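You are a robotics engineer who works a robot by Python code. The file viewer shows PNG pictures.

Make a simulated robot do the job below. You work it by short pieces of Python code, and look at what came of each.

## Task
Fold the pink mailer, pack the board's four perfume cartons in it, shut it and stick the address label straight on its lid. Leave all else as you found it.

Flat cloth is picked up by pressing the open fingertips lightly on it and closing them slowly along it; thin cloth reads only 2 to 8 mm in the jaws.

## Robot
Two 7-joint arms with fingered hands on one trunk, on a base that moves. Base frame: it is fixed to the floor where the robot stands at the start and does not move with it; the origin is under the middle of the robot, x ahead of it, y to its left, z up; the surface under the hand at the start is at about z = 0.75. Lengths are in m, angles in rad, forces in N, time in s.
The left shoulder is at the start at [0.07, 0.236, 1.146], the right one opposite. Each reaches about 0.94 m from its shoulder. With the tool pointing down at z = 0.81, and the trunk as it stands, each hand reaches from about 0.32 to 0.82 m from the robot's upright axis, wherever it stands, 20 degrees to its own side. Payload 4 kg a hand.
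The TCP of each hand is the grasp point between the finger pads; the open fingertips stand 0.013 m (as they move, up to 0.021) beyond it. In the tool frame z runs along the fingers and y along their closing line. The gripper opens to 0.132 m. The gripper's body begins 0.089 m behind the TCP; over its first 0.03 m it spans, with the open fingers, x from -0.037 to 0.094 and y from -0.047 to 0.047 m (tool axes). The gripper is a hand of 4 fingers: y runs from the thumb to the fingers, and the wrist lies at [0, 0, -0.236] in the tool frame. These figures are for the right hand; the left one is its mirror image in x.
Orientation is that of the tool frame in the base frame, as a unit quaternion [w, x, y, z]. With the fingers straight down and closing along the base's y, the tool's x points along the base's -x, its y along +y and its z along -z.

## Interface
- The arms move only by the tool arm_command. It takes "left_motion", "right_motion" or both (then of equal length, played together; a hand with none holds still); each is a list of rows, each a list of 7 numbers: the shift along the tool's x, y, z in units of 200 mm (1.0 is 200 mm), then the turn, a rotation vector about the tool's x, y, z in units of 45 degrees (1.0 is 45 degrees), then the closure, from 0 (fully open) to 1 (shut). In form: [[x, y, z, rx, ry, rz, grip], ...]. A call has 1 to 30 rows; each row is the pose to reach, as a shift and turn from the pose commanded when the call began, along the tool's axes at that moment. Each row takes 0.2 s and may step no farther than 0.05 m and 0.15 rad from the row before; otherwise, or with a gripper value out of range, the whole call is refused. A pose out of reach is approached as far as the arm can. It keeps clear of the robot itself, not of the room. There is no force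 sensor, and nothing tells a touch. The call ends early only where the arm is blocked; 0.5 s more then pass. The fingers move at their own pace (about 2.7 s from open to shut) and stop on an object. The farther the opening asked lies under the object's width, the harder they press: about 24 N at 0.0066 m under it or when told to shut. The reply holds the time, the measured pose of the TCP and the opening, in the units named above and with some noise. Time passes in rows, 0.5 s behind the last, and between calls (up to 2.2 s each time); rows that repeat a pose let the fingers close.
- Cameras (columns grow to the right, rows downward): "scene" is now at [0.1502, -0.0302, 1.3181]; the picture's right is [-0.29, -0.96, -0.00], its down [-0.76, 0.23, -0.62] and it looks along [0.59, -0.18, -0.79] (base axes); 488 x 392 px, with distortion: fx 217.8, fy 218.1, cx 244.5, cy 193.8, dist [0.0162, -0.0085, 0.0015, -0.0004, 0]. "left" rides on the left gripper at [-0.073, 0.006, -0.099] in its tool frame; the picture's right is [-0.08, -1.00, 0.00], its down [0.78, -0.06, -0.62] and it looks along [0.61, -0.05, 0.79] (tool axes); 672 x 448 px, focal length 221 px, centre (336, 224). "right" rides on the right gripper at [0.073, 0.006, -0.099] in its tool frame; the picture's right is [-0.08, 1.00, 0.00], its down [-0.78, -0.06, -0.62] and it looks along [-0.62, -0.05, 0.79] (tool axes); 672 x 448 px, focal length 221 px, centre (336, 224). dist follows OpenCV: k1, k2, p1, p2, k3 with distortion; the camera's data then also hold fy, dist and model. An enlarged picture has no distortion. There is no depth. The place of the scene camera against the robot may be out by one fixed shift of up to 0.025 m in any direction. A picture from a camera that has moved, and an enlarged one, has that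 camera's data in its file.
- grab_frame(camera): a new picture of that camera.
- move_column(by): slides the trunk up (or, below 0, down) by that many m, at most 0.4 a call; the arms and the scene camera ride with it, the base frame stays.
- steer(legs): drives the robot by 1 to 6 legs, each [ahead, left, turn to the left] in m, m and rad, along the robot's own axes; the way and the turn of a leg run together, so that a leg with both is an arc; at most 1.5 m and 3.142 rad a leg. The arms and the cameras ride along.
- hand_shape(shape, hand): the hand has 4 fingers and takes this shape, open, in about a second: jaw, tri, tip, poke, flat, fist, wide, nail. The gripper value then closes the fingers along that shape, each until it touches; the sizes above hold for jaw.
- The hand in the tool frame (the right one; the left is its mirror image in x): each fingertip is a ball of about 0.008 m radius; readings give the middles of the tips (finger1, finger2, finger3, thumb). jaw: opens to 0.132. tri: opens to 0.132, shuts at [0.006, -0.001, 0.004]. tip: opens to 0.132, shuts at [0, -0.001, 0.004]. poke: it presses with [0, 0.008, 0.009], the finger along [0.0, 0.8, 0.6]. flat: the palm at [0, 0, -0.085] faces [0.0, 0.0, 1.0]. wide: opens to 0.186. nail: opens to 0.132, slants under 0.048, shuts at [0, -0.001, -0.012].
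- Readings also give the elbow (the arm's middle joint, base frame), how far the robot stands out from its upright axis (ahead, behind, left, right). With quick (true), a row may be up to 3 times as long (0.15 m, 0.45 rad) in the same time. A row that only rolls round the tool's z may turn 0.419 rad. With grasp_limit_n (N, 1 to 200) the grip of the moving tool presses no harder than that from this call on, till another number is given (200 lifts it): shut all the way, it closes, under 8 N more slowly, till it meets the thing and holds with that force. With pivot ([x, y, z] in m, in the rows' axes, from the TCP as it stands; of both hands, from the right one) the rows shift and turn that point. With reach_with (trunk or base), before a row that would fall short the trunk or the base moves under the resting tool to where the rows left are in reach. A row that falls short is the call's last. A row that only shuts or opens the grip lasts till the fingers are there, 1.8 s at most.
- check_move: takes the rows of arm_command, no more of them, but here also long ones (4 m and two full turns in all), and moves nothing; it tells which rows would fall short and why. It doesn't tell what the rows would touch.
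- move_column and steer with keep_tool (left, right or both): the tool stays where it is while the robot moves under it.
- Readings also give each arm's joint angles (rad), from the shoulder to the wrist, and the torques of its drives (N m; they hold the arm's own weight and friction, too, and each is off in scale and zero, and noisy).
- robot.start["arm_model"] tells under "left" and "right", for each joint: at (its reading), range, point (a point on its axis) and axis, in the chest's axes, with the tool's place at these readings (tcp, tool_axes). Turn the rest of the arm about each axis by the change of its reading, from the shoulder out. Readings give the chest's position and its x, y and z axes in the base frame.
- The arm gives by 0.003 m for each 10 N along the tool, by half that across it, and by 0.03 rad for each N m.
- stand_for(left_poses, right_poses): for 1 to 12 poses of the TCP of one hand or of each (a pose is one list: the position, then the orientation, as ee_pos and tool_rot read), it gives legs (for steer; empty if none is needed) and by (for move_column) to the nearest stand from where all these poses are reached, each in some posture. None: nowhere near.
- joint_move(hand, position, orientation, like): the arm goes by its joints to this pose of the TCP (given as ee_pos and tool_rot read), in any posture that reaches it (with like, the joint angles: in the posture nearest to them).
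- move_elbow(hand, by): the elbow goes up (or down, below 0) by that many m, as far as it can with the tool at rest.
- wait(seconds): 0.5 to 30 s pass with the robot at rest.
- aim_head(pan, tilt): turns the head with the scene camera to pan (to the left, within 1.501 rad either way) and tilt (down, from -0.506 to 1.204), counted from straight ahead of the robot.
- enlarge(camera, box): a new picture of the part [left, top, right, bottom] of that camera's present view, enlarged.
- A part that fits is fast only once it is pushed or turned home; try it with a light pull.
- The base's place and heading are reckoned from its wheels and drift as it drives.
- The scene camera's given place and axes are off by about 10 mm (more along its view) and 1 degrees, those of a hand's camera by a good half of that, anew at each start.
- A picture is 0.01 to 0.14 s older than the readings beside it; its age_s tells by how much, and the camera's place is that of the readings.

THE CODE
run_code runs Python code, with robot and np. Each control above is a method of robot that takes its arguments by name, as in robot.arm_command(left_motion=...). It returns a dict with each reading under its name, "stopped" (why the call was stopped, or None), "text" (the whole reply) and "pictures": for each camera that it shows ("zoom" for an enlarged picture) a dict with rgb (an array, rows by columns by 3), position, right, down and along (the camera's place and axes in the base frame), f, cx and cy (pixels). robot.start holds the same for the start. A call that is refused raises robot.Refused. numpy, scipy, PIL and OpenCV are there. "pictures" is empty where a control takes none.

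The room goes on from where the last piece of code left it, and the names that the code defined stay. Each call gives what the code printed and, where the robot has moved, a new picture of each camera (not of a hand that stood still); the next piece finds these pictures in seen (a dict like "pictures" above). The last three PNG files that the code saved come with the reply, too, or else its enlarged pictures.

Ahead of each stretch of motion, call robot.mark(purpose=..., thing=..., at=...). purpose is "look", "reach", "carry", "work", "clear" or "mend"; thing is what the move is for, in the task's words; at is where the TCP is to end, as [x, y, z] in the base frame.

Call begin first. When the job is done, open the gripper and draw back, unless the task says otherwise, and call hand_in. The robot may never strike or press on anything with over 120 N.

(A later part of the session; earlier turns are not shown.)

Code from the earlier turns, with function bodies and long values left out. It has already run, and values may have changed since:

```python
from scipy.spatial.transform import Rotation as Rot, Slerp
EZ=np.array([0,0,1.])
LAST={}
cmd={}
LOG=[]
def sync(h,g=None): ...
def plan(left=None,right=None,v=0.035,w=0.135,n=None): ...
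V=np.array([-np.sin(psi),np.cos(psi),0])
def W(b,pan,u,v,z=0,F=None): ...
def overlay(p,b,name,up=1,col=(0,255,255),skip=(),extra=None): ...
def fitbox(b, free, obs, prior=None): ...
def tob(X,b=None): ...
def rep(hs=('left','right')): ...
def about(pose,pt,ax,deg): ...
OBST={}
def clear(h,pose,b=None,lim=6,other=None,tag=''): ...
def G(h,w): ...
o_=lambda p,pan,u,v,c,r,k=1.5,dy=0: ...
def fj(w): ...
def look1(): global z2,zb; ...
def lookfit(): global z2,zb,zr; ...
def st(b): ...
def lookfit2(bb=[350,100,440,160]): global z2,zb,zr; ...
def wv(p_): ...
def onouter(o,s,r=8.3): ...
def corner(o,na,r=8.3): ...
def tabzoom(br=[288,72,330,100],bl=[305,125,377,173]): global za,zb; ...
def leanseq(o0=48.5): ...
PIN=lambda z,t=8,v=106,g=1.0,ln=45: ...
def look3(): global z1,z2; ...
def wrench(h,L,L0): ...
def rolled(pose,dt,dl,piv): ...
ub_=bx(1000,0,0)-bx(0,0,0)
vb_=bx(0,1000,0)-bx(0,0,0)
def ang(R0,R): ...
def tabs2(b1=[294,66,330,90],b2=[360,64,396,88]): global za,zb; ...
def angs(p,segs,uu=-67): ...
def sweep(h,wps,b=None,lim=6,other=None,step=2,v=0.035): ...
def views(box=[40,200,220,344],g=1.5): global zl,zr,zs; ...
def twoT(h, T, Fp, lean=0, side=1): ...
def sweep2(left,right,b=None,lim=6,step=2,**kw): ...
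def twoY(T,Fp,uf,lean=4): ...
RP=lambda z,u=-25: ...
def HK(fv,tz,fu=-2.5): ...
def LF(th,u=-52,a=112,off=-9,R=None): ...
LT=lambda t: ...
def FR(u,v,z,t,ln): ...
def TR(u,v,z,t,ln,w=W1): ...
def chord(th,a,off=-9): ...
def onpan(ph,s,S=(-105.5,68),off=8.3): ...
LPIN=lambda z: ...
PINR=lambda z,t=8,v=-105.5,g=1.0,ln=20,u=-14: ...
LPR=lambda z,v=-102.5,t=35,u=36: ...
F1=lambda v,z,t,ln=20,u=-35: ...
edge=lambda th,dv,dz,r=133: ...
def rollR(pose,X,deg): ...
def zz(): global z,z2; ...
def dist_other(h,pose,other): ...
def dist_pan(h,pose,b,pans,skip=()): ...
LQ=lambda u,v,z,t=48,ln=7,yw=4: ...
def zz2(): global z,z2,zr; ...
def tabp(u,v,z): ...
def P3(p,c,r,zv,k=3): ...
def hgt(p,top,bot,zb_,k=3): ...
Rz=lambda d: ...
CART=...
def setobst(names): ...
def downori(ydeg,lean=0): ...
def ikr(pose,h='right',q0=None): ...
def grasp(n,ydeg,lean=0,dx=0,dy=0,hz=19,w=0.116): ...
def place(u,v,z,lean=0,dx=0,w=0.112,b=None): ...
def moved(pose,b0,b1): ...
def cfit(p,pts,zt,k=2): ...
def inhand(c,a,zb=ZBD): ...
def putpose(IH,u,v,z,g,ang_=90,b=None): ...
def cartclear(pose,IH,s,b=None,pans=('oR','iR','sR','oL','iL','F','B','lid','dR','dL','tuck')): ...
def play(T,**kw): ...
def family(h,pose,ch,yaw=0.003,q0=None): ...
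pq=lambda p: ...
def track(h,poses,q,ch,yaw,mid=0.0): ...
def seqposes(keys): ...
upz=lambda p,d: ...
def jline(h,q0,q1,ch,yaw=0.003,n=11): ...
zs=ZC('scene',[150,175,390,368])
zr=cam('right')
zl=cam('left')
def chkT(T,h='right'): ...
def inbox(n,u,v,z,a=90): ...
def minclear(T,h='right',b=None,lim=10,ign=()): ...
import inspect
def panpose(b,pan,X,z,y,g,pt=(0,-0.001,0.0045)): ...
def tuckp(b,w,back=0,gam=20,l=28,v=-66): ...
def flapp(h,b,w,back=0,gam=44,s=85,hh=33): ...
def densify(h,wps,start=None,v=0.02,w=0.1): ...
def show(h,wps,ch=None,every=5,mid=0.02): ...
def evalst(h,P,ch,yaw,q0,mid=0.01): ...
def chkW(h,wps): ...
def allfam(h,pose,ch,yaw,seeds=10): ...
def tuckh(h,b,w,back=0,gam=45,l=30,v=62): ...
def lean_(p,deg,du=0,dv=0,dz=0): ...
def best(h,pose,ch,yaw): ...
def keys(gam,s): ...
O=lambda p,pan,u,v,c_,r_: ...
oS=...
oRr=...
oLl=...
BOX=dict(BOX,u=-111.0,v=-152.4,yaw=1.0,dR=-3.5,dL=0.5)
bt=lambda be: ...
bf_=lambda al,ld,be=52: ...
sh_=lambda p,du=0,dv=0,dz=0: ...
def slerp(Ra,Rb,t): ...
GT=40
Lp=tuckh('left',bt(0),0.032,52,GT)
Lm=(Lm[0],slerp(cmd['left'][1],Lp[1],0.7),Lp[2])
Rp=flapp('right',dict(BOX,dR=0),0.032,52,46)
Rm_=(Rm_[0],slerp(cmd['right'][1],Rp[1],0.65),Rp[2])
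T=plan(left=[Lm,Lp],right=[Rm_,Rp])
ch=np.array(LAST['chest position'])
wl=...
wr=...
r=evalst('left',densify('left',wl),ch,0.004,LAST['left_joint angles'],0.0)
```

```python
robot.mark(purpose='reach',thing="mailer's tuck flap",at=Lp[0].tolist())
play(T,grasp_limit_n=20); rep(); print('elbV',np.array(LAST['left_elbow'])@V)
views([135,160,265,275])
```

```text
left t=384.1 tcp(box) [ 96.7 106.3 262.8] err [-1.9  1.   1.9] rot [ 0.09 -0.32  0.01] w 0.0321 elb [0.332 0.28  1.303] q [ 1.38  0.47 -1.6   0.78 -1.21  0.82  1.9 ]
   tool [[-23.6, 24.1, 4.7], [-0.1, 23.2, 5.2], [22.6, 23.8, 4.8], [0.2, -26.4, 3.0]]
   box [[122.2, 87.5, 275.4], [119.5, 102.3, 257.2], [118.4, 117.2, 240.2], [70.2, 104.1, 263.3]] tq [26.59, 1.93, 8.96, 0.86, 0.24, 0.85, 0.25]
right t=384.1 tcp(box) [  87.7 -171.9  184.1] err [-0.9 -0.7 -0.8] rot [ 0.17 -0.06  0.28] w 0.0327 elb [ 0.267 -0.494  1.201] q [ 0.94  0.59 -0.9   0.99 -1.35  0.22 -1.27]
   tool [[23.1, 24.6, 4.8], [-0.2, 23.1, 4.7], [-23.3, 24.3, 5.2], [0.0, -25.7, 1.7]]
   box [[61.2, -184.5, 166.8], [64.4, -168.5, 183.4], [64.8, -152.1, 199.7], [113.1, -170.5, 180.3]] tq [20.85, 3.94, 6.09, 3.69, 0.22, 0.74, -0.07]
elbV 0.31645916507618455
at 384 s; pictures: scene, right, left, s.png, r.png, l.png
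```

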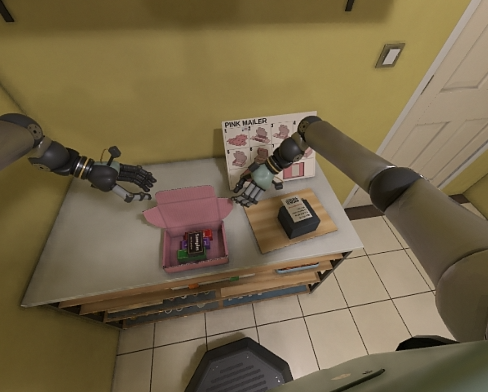

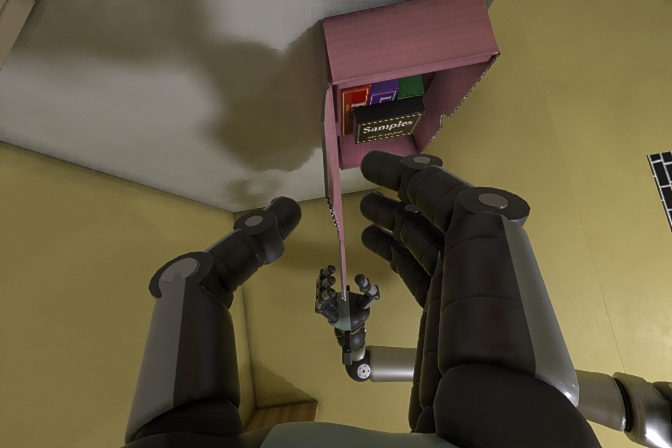

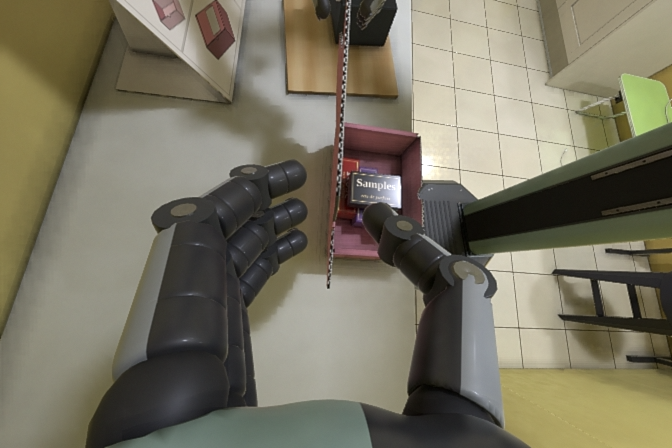

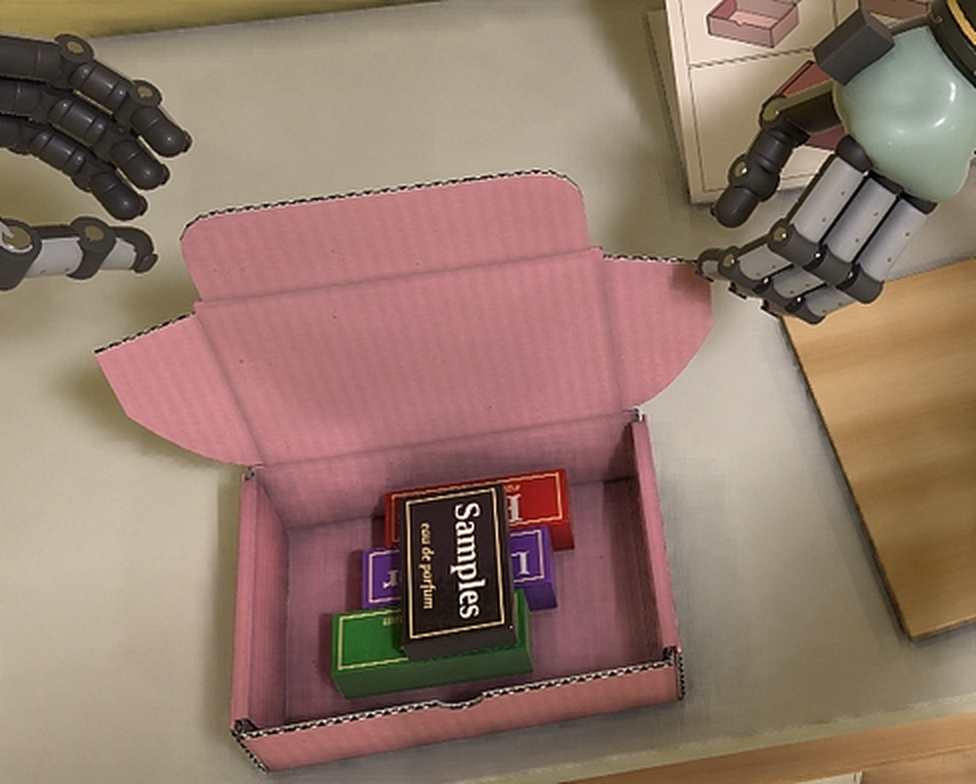

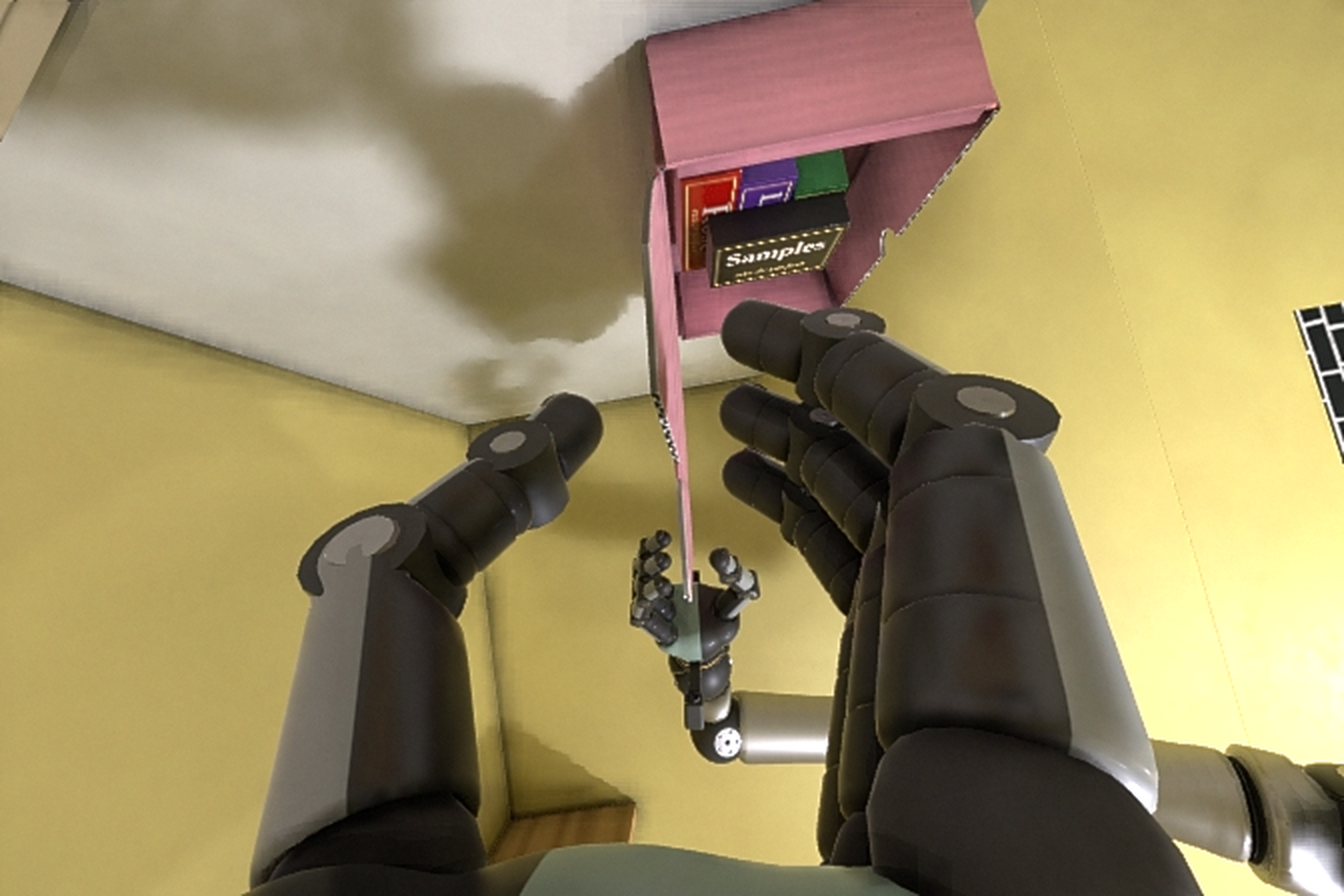

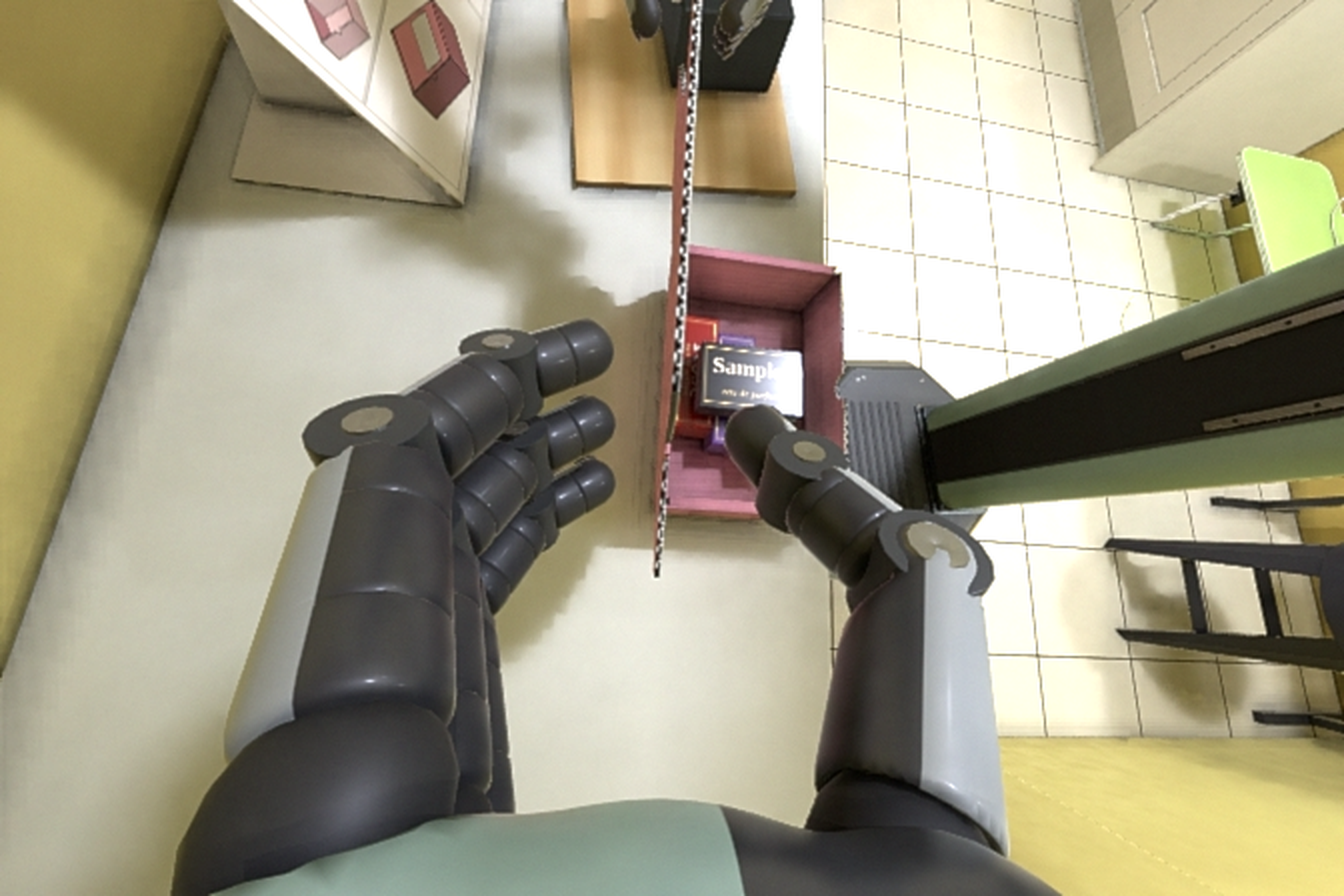

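```python
Lq=tuckh('left',bt(0),0.02,0,GT,30,63)
T=plan(left=[Lq],v=0.02)
T['left']+= [(Lq[0],Lq[1],G('left',0.01)),(Lq[0],Lq[1],1.0)]
Lref=LOG[-1]
robot.mark(purpose='reach',thing="mailer's tuck flap",at=Lq[0].tolist())
play(T,grasp_limit_n=20); rep(); print(wrench('left',LOG[-1],Lref))
views([135,160,265,275])
```

```text
left t=386.9 tcp(box) [ 95.   64.8 228.3] err [-0.1 -1.6  0.7] rot [ 0.13 -0.29  0.09] w 0.007 elb [0.331 0.263 1.274] q [ 1.3   0.42 -1.53  0.8  -1.15  0.73  1.94]
   tool [[-23.5, 8.8, 4.2], [-0.3, 8.3, 4.5], [22.5, 8.3, 4.2], [-0.6, -6.7, 1.2]]
   box [[105.3, 46.5, 242.6], [103.0, 61.2, 224.8], [101.3, 76.1, 207.7], [88.3, 63.5, 228.7]] tq [27.22, 2.92, 9.35, 2.0, 0.4, 0.9, 0.23]
right t=386.9 tcp(box) [  89.  -169.7  185.5] err [0.4 1.4 0.6] rot [ 0.17 -0.06  0.28] w 0.0327 elb [ 0.267 -0.494  1.201] q [ 0.94  0.59 -0.9   0.99 -1.35  0.22 -1.26]
   tool [[23.1, 24.6, 4.8], [-0.2, 23.1, 4.7], [-23.3, 24.3, 5.2], [0.0, -25.7, 1.7]]
   box [[62.5, -182.4, 168.2], [65.7, -166.3, 184.8], [66.1, -150.0, 201.1], [114.4, -168.4, 181.7]] tq [20.35, 4.62, 6.22, 4.18, 0.15, 0.67, -0.04]
(array([15.4,  2.3, -5.2]), array([-0.87,  3.3 , -3.82]), array([-0. , -0.1, -1. ]), array([ 0.04,  0.97,  0.02,  1.1 ,  0.11, -0.12, -0.02]))
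at 387 s; pictures: scene, left, s.png, r.png, l.png
```

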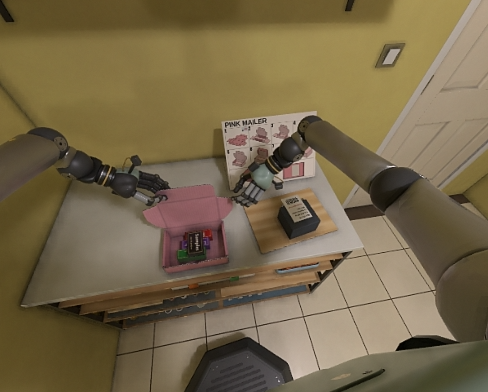

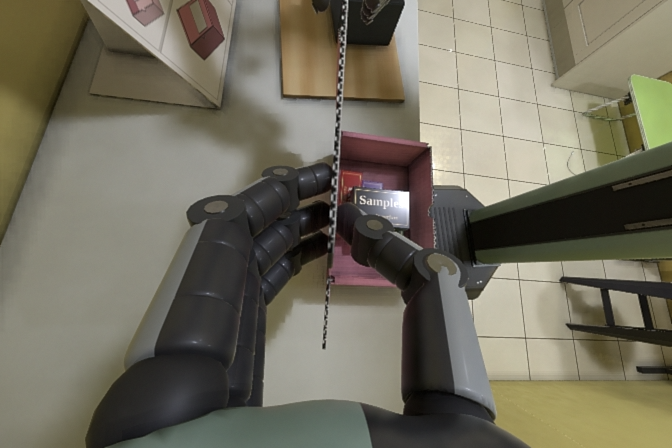

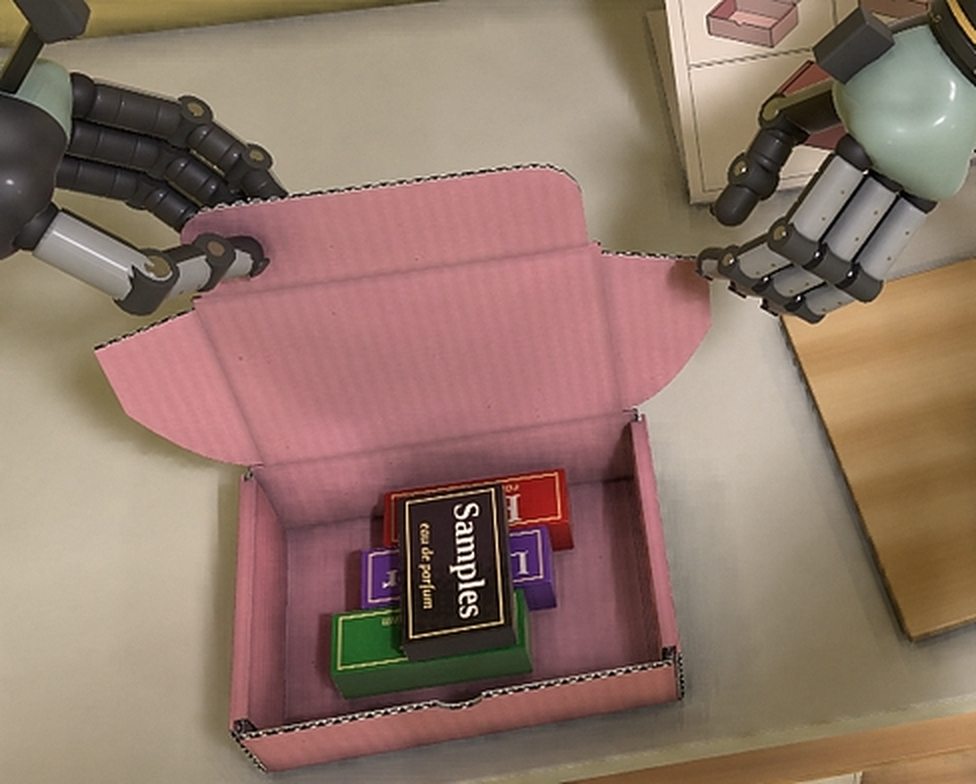

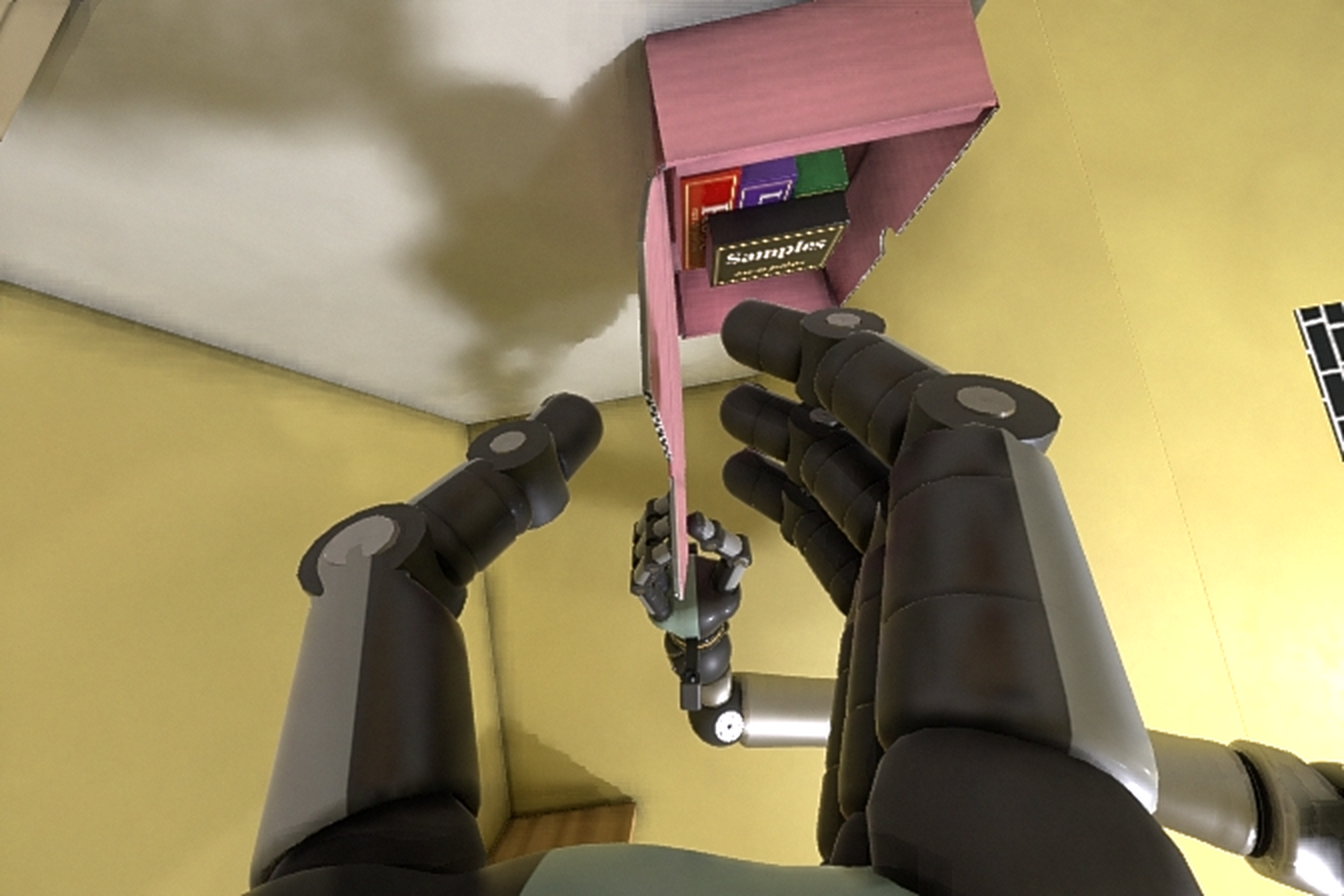

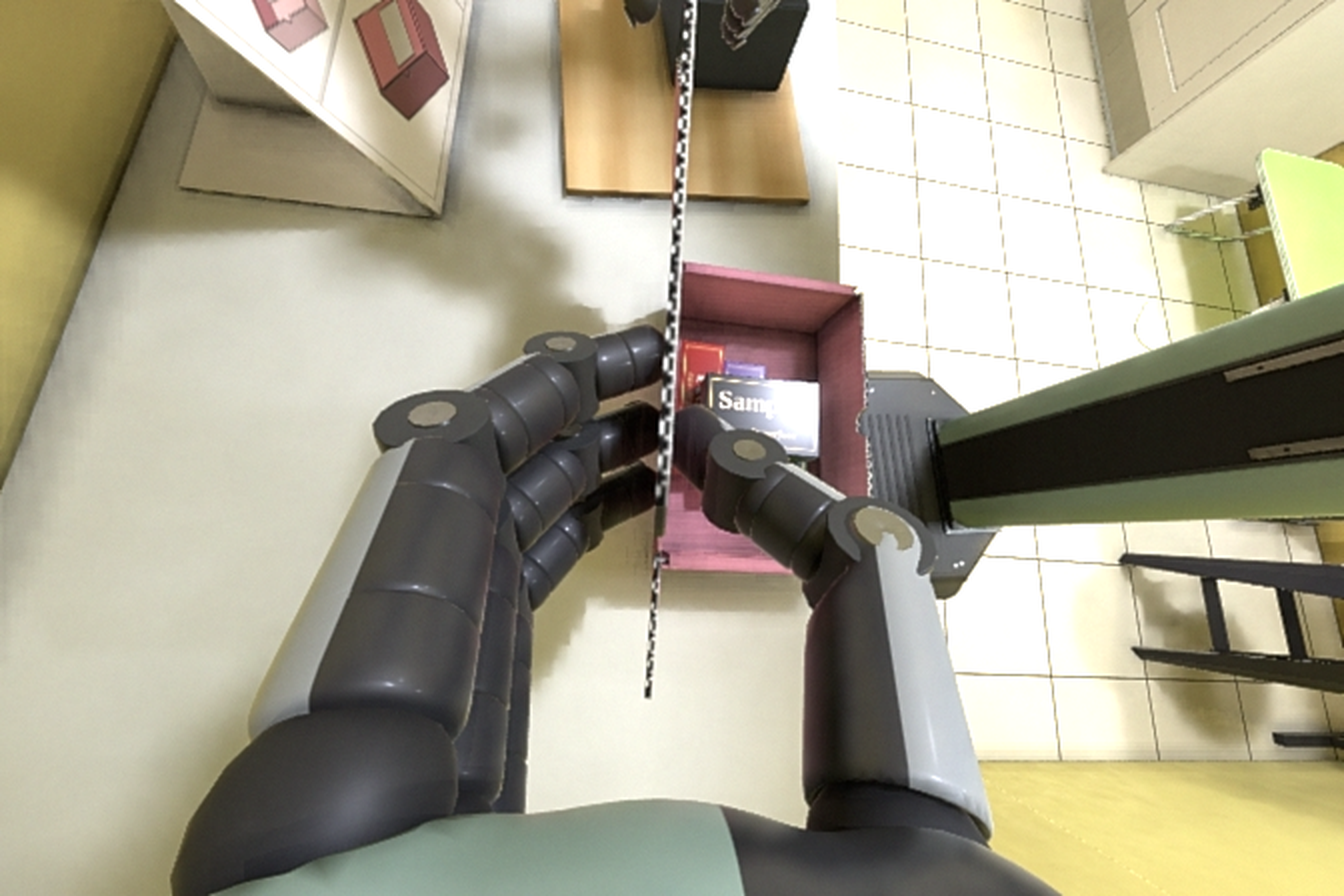

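```python
Lt0=tuple(cmd['left'])
crp=W(BOX,'lid',266,0,-1)+Lt0[1][:,1]*0.002
vb_=W(BOX,'base',0,1000)-W(BOX,'base',0,0); ub_=W(BOX,'base',1000,0)-W(BOX,'base',0,0)
tk=lambda be:about(Lt0,crp,vb_,-be)
print(np.round(tob(tk(90)[0])))
T=plan(left=[tk(x) for x in range(10,61,10)],v=0.02,w=0.12)
if chkT(T['left'],'left'):
    robot.mark(purpose='work',thing="mailer's tuck flap",at=tk(112)[0].tolist())
    Lref=LOG[-1]; play(T); rep(); print('elbV',np.array(LAST['left_elbow'])@V)
views([135,160,265,275])
```

```text
[ 60.  66. 197.]
every row is in reach
left t=389.4 tcp(box) [ 63.1  65.9 219.9] err [-2.4 -0.6  6.6] rot [-0.52 -0.02 -0.15] w 0.0051 elb [0.186 0.404 1.199] q [ 0.76  0.9  -1.26  1.65 -0.23  0.21  1.43]
   tool [[-23.3, 13.3, 5.7], [-0.4, 8.8, 4.3], [23.0, 5.9, 3.4], [-0.4, -6.7, 1.0]]
   box [[59.3, 46.7, 239.2], [70.2, 62.4, 225.6], [82.6, 77.9, 212.9], [59.4, 64.8, 214.3]] tq [14.7, 8.87, 8.42, 2.56, 0.39, -0.49, 0.03]
right t=389.4 tcp(box) [  88.4 -169.4  185.6] err [-0.2  1.8  0.7] rot [ 0.17 -0.06  0.28] w 0.0327 elb [ 0.267 -0.49   1.206] q [ 0.94  0.58 -0.9   0.98 -1.36  0.22 -1.27]
   tool [[23.1, 24.6, 4.8], [-0.2, 23.1, 4.7], [-23.3, 24.3, 5.2], [0.0, -25.7, 1.7]]
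   box [[62.0, -182.0, 168.3], [65.1, -166.0, 184.9], [65.5, -149.6, 201.2], [113.9, -168.0, 181.8]] tq [20.68, 4.53, 6.29, 4.22, 0.17, 0.62, 0.01]
elbV 0.42279552326707376
at 390 s; pictures: scene, left, s.png, r.png, l.png
```

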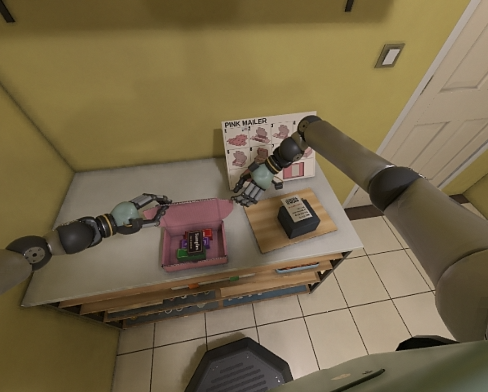

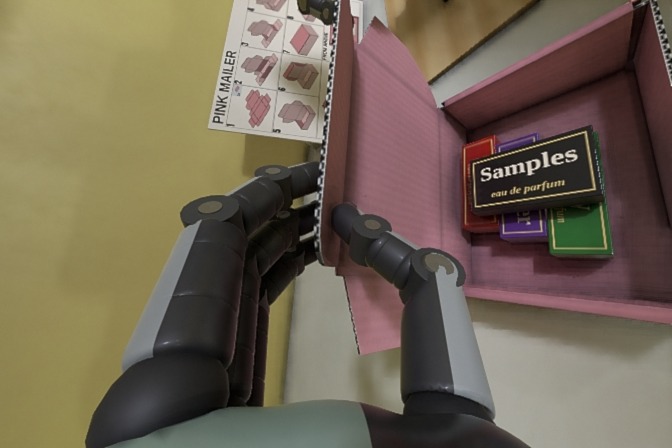

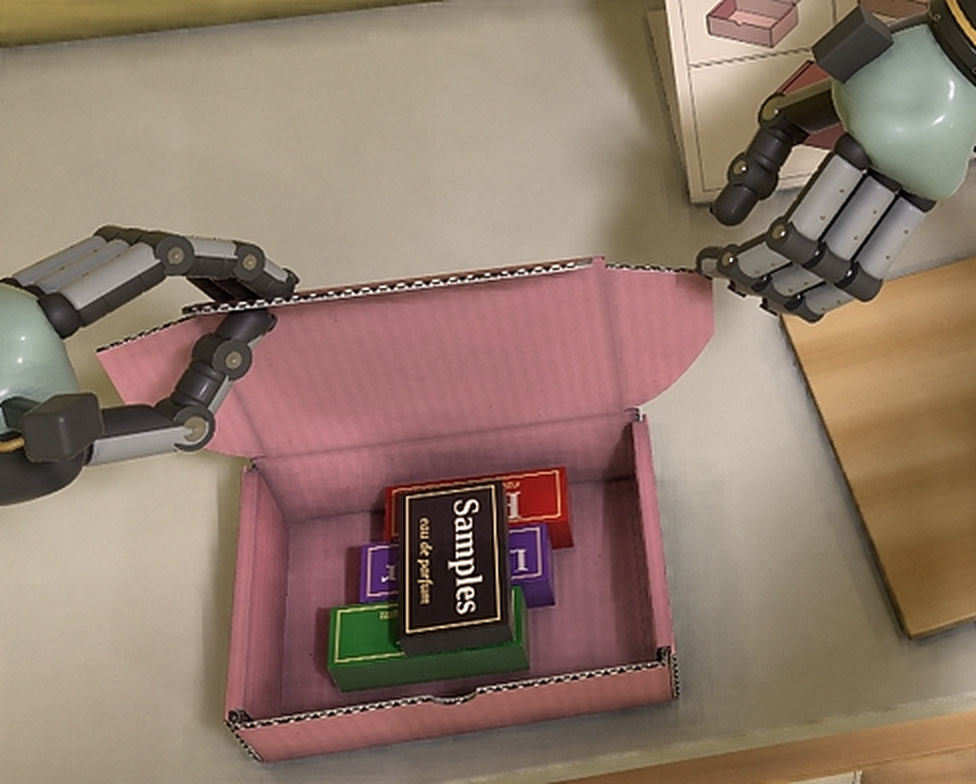

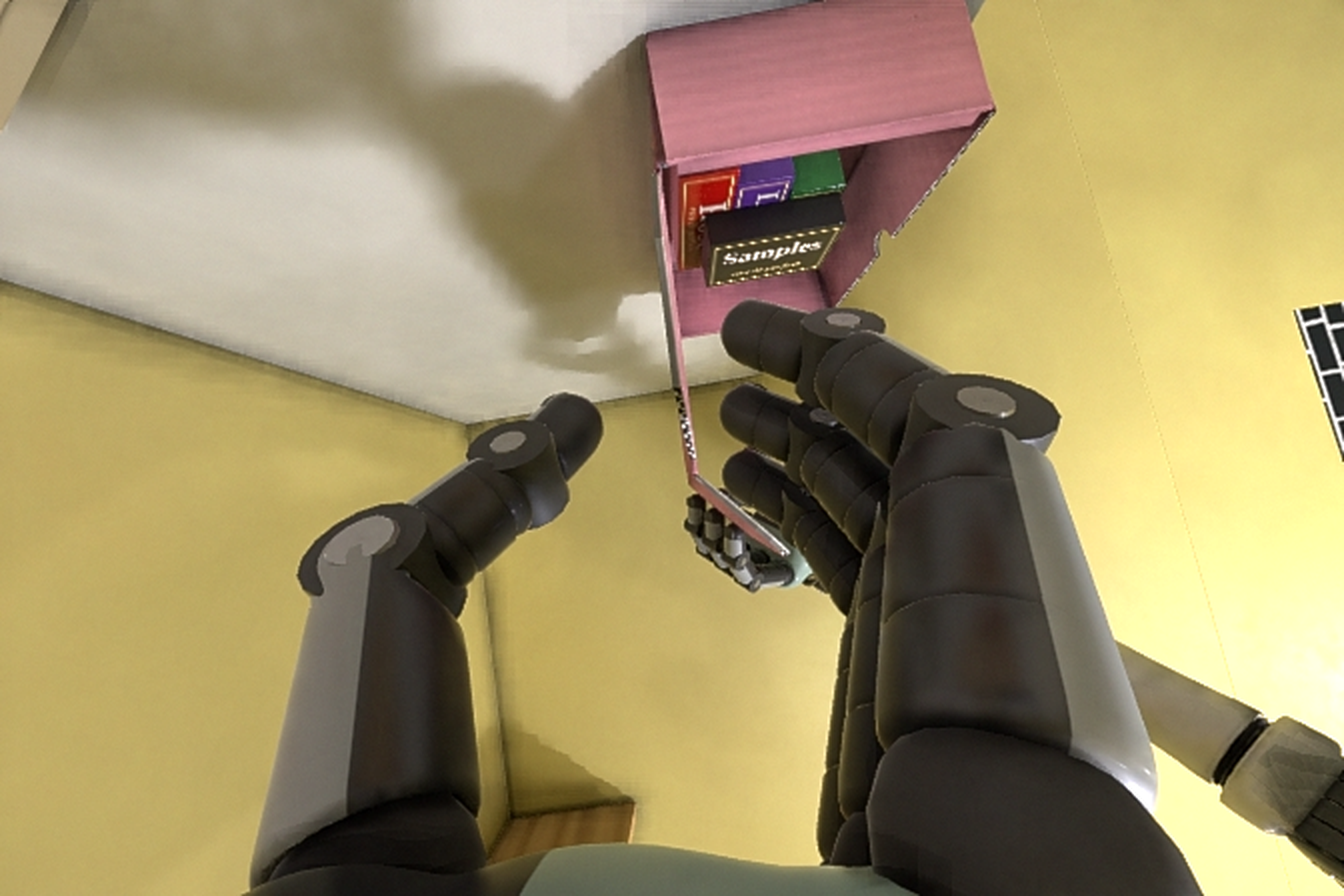

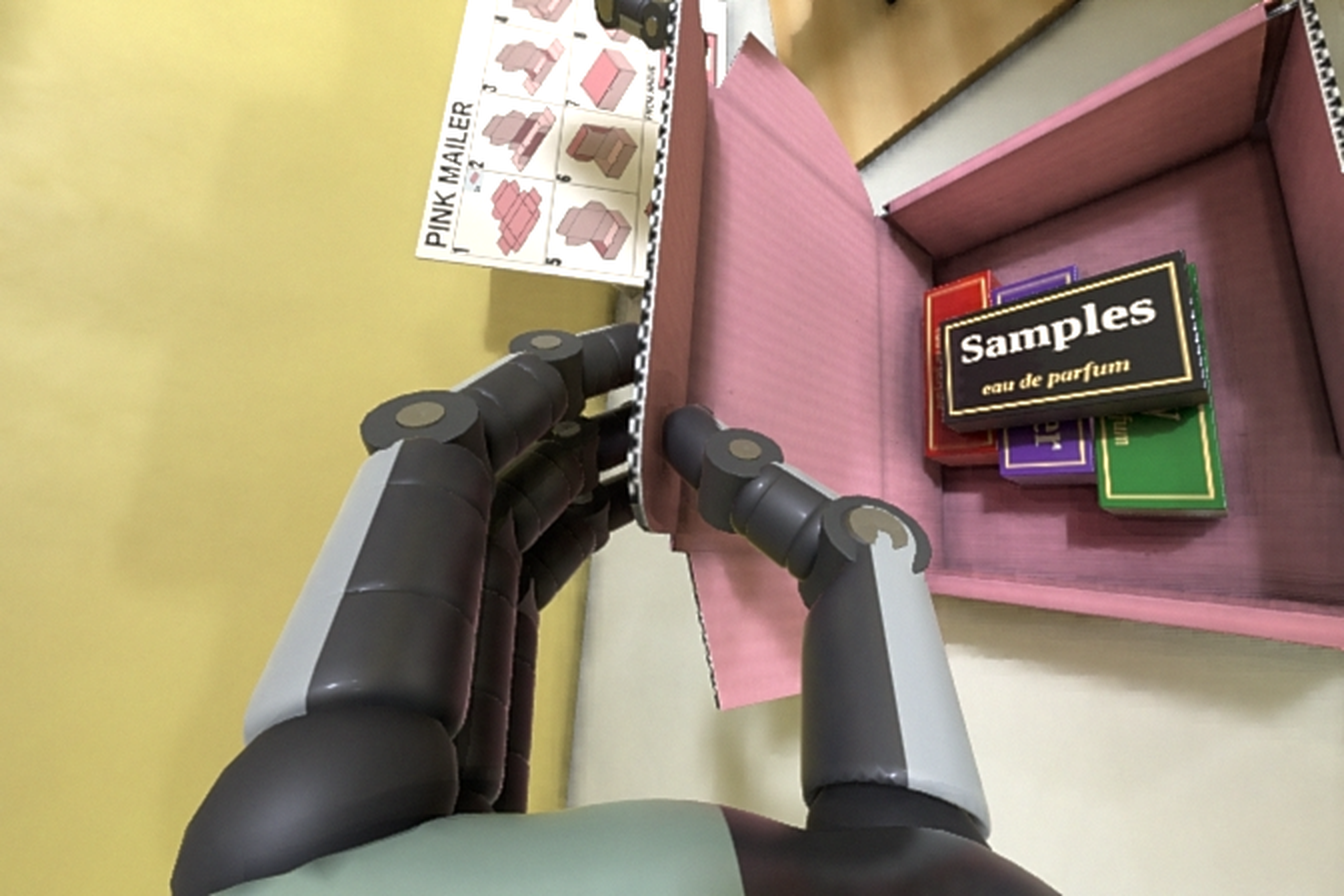

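```python
ob=[O(zs,'lid',266,-97.5,604,258),O(zs,'dL',240,151.5,97,351),O(zs,'dR',240,-151.5,712,275),O(zs,'F',-132,105.3,228,724),O(zs,'F',-132,-105.3,674,654),O(zs,'tuck',305,92.5,183,311),O(zs,'B',131.5,105.3,249,459),O(zs,'B',131.5,-105.3,640,409),
 O(zr,'lid',266,-97.5,692,482),O(zr,'tuck',323,-73,788,555),O(zr,'F',-132,-105.3,993,110),O(zr,'base',69,-108,647,36),
 O(zl,'dL',240,151.5,719,708),O(zl,'lid',266,97.5,673,550),O(zl,'dR',240,-151.5,749,34),O(zl,'lid',266,-97.5,709,97)]
b=fitbox(dict(BOX,tuck=45),['u','v','yaw','lid','tuck','dL','dR'],ob)
print(wrench('left',LOG[-1],Lref))
```

```text
{'u': -107.6, 'v': -151.1, 'yaw': -0.8, 'lid': 4.4, 'tuck': 43.2, 'dL': -1.4, 'dR': -1.8} res [1.  1.7 1.  2.9 5.1 0.4 2.5 1.1 5.6 3.2 0.5 0.9 1.3 2.2 2.3 3.4]
(array([31.5, -6.2,  0.1]), array([ 0.62,  4.01, -7.  ]), array([ 5.4, -6.9,  2.1]), array([-9.58,  1.42,  1.29,  2.85,  1.36, -0.75, -0.2 ]))
at 390 s; pictures: none, as the robot has not moved
```

```python
BOX=dict(BOX,u=-108.0,v=-151.3,yaw=-0.5)
def tk2(th,lag=13):
    a=tk(th-lag); c=tk(th); pt=np.array([0,0.001,0.003]); X=a[0]+a[1]@pt; return (X-c[1]@pt,c[1],c[2])
for th in (90,105,115,122): clear('left',tk2(th),dict(BOX,tuck=th-13),12,tag=str(th))
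wl=[tk2(70,8)]+[tk2(x) for x in (80,90,100,110,120)]
T=plan(left=wl,v=0.02,w=0.12); chkT(T['left'],'left')
r=evalst('left',T['left'],np.array(LAST['chest position']),0.004,LAST['left_joint angles'],0.0); print(r[0],np.round(r[1],2)); print(np.round(r[4]@V,2))
```

```text
90 [57, 67, 204] f3T-lid:11 f1T-tuck:-7 f2T-tuck:-3 f3T-tuck:1 thT-tuck:2
105 [55, 67, 196] f3T-lid:11 f1T-tuck:-6 f2T-tuck:-2 f3T-tuck:2 thT-tuck:1
115 [56, 67, 190] f3T-lid:12 f1T-tuck:-6 f2T-tuck:-2 f3T-tuck:2 thT-tuck:1
122 [56, 67, 186] f3T-lid:12 f1T-tuck:-5 f2T-tuck:-1 f3T-tuck:3 thT-tuck:0
every row is in reach
4.552252871008668e-16 [1.63 0.93 1.27 0.9  0.93 1.07 1.64]
[0.42 0.42 0.41 0.41 0.4  0.39 0.37 0.36 0.33 0.32]
at 390 s; pictures: scene
```

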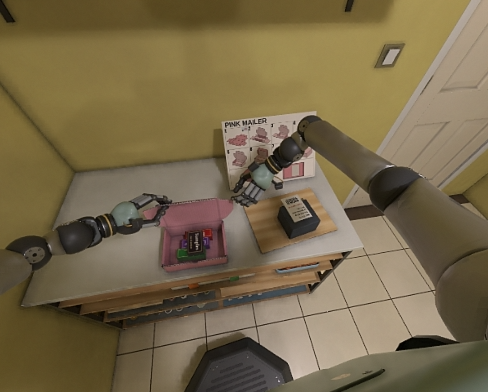

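```python
T=plan(left=wl+[tk2(124)],v=0.02,w=0.13)
robot.mark(purpose='work',thing="mailer's tuck flap",at=tk2(124)[0].tolist())
play(T); rep(); print('elbV',np.array(LAST['left_elbow'])@V)
views([135,160,265,275])
```

```text
left t=392.7 tcp(box) [ 54.9  65.3 185.3] err [-1.8 -1.5  0.3] rot [-0.43  0.14 -0.59] w 0.0044 elb [0.167 0.292 1.084] q [ 0.46  0.49 -1.18  0.95  0.53  1.03  0.65]
   tool [[-22.6, 11.7, 5.3], [-0.4, 7.7, 4.1], [23.0, 5.9, 3.4], [-1.0, -6.6, 1.5]]
   box [[37.5, 46.5, 189.3], [53.4, 62.0, 193.2], [69.5, 77.9, 199.7], [58.2, 63.6, 179.6]] tq [18.25, 5.9, 7.45, 5.5, 1.65, 0.44, 0.01]
right t=392.7 tcp(box) [  90.2 -168.5  185.4] err [0.2 1.4 0.5] rot [ 0.13 -0.03  0.21] w 0.0327 elb [ 0.264 -0.49   1.204] q [ 0.94  0.59 -0.9   0.98 -1.36  0.22 -1.27]
   tool [[23.1, 24.6, 4.8], [-0.2, 23.1, 4.7], [-23.3, 24.3, 5.2], [0.0, -25.7, 1.7]]
   box [[64.1, -181.8, 168.1], [66.8, -165.7, 184.7], [66.8, -149.3, 201.0], [115.6, -166.5, 181.6]] tq [20.79, 3.92, 6.21, 3.9, 0.16, 0.68, -0.03]
elbV 0.30893286191029523
at 393 s; pictures: scene, left, s.png, r.png, l.png
```

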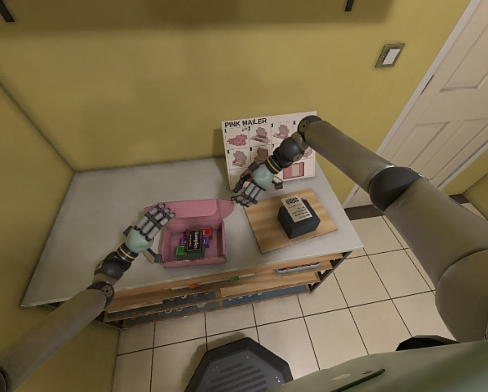

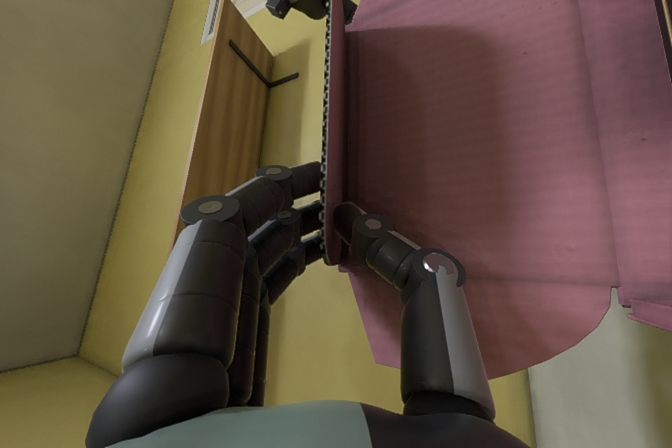

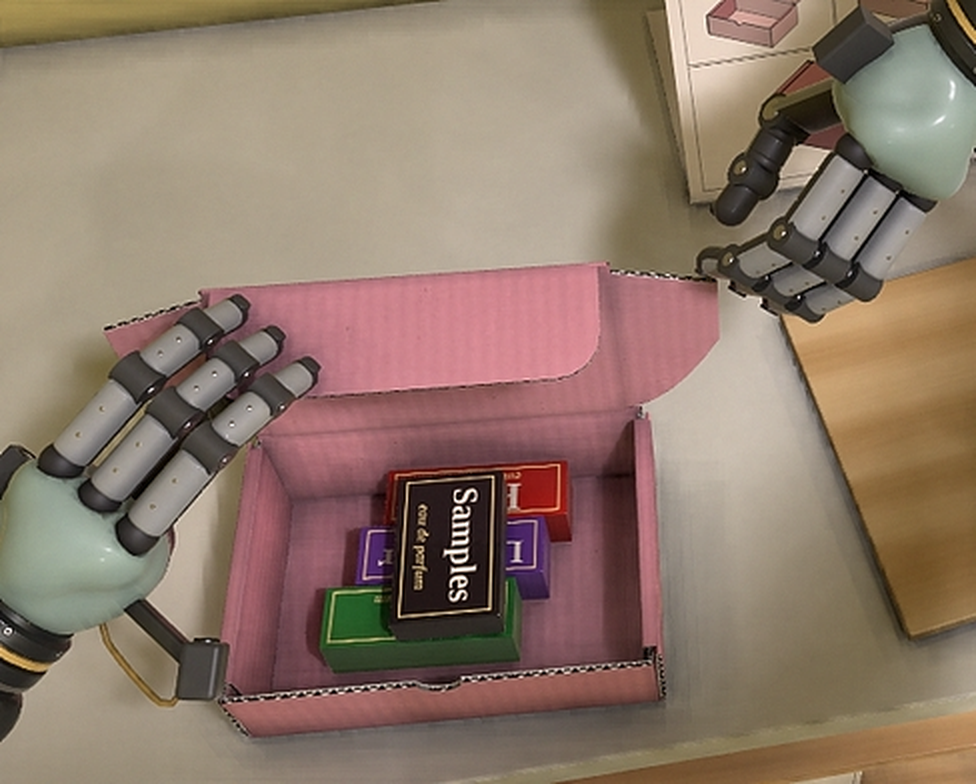

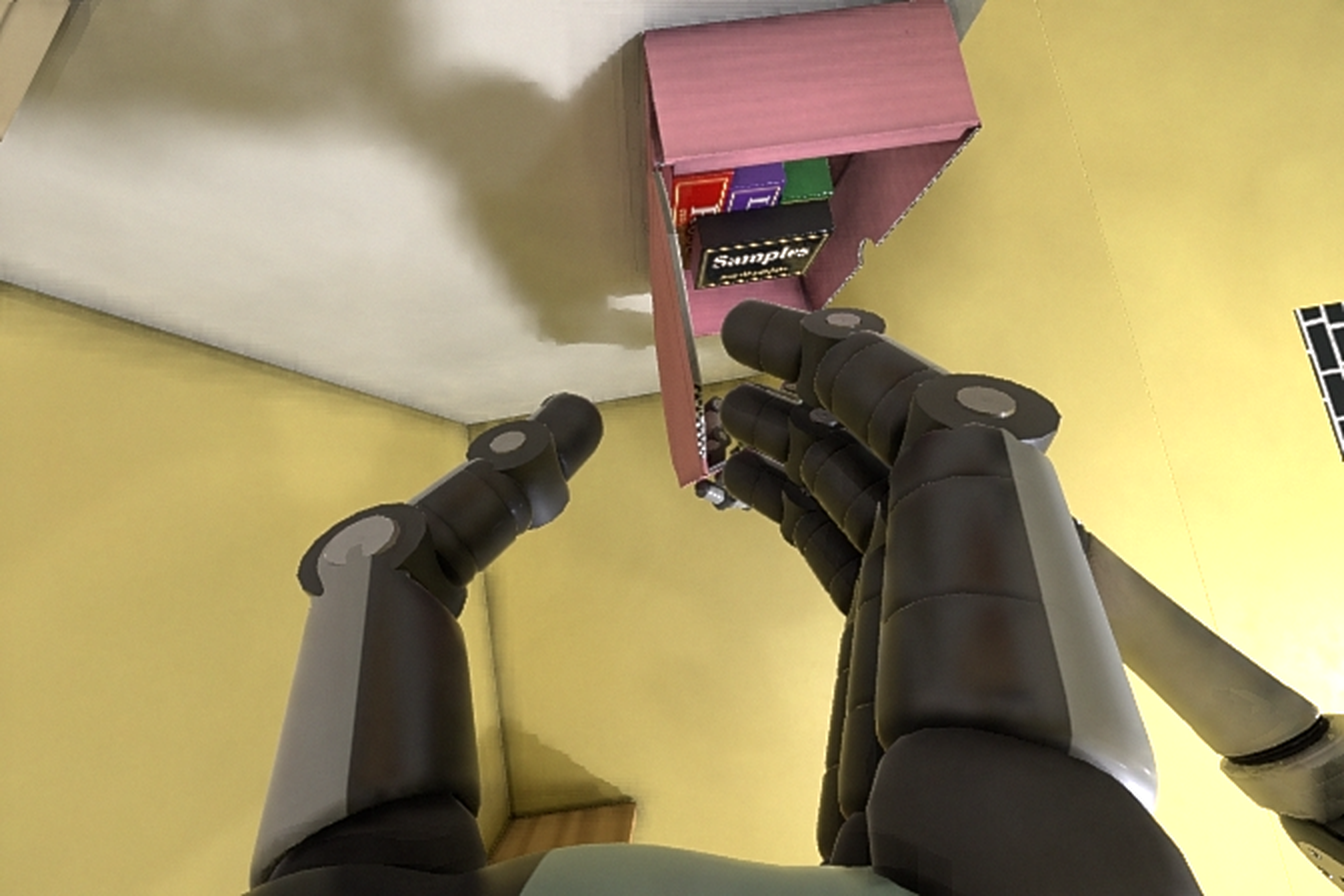

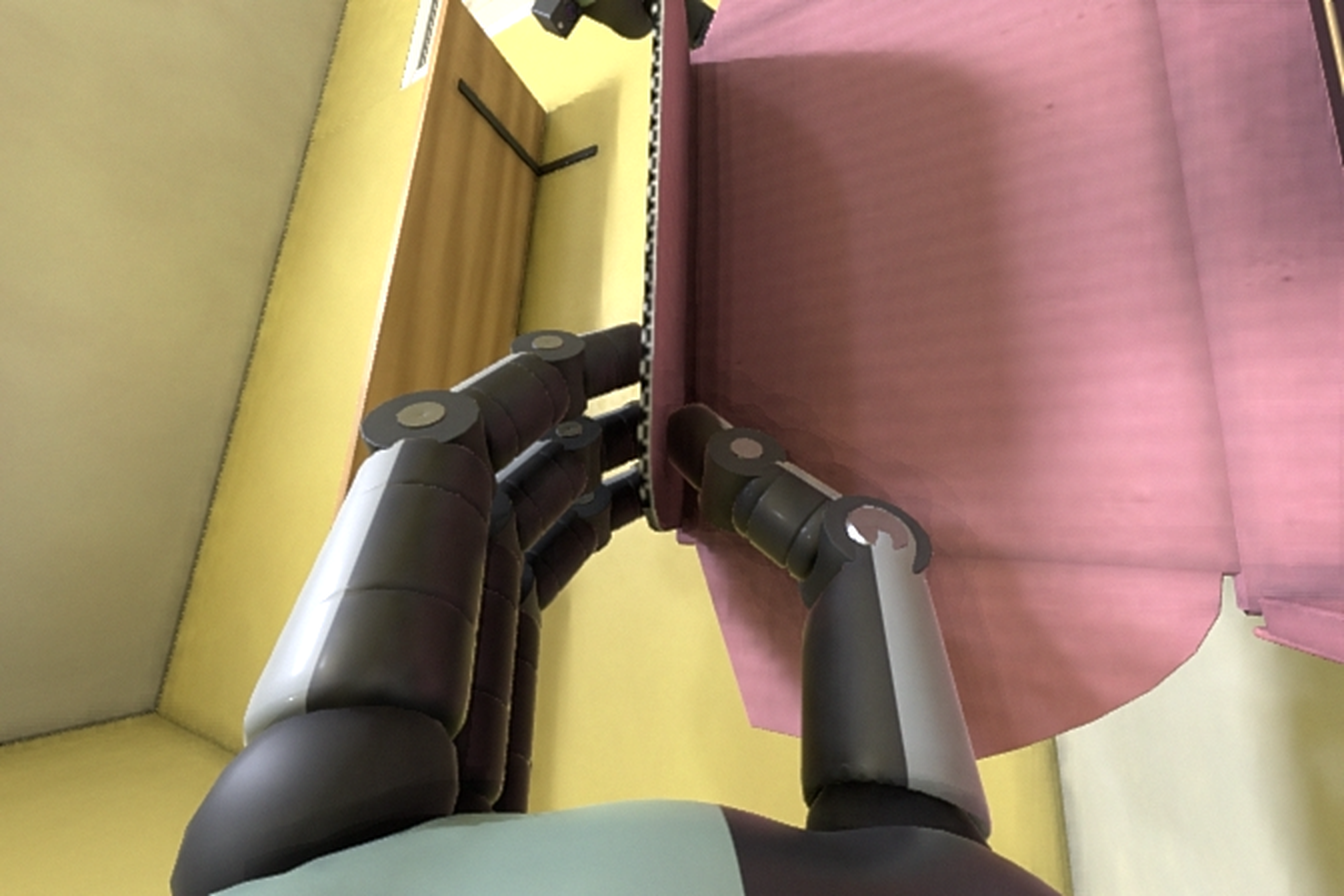

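```python
ob=[O(zs,'lid',266,-97.5,608,264),O(zs,'lid',266,97.5,201,290),O(zs,'dL',240,151.5,104,329),O(zs,'dR',240,-151.5,718,281),O(zs,'F',-132,105.3,222,700),O(zs,'F',-132,-105.3,660,657),O(zs,'tuck',323,-73,557,379),O(zs,'B',131.5,-105.3,644,405),
 O(zr,'lid',266,-97.5,706,473),O(zr,'lid',266,97.5,681,486),O(zr,'F',-132,-105.3,980,126),O(zr,'base',69,-108,644,33),
 O(zl,'dL',240,151.5,751,727),O(zl,'lid',266,97.5,680,542),O(zl,'B',131.5,105.3,1239,607),O(zl,'lid',131.5,97.5,1235,574)]
b=fitbox(dict(BOX,tuck=105),['u','v','yaw','lid','tuck','dL','dR'],ob)
```

```text
{'u': -97.0, 'v': -149.9, 'yaw': -5.1, 'lid': 8.5, 'tuck': 100.8, 'dL': 2.3, 'dR': -5.9} res [2.2 2.2 2.3 2.1 4.8 4.2 3.1 1.1 2.4 1.4 2.3 2.7 6.2 4.3 2.4 1.7]
at 393 s; pictures: none, as the robot has not moved
```

```python
BOX=dict(BOX,u=-97.5,v=-150.0,yaw=-5.0,lid=6,tuck=100,dL=1,dR=-4)
gw=G('left',0.026)
a=tk2(104,6); R1=(a[0],a[1],G('left',0.018))
a=tk2(92,6); R2=(a[0]-a[1][:,2]*0.022,a[1],gw)
a=tk2(85,6); R3=(a[0]-a[1][:,2]*0.055,a[1],G('left',0.032))
bq=dict(BOX,lid=3,tuck=50,dL=0)
Lp=flapp('left',bq,0.032,56,46)
Lm=sh_(Lp,-45,5,14); Lm=(Lm[0],slerp(R3[1],Lp[1],0.6),Lp[2])
for p_,be in ((R1,92),(R2,80),(R3,70),(R3,50)): clear('left',p_,dict(BOX,tuck=be),8,tag=str(be))
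T=plan(left=[R1+(0.012,),R2+(0.02,),R3+(0.025,),Lm,Lp])
print(len(T['left'])); minclear(T['left'][6:],'left',bq,12); chkT(T['left'],'left')
r=evalst('left',T['left'],np.array(LAST['chest position']),0.004,LAST['left_joint angles'],0.0); print(r[0],np.round(r[1],2)); print(np.round(r[4]@V,2))
```

```text
92 [39, 69, 192] f1T-tuck:4 f2T-tuck:6
80 [24, 84, 200] f2T-tuck:7
70 [2, 107, 210] 
50 [2, 107, 210] 
23
every row is in reach
3.5236126844706596e-14 [1.62 0.72 0.11 0.42 0.97 0.61 1.97]
[0.32 0.34 0.37 0.39 0.41 0.43 0.43 0.43 0.43 0.42 0.42 0.41 0.4  0.39
 0.38 0.37 0.35 0.33 0.32 0.3  0.29 0.28 0.28]
at 393 s; pictures: scene
```

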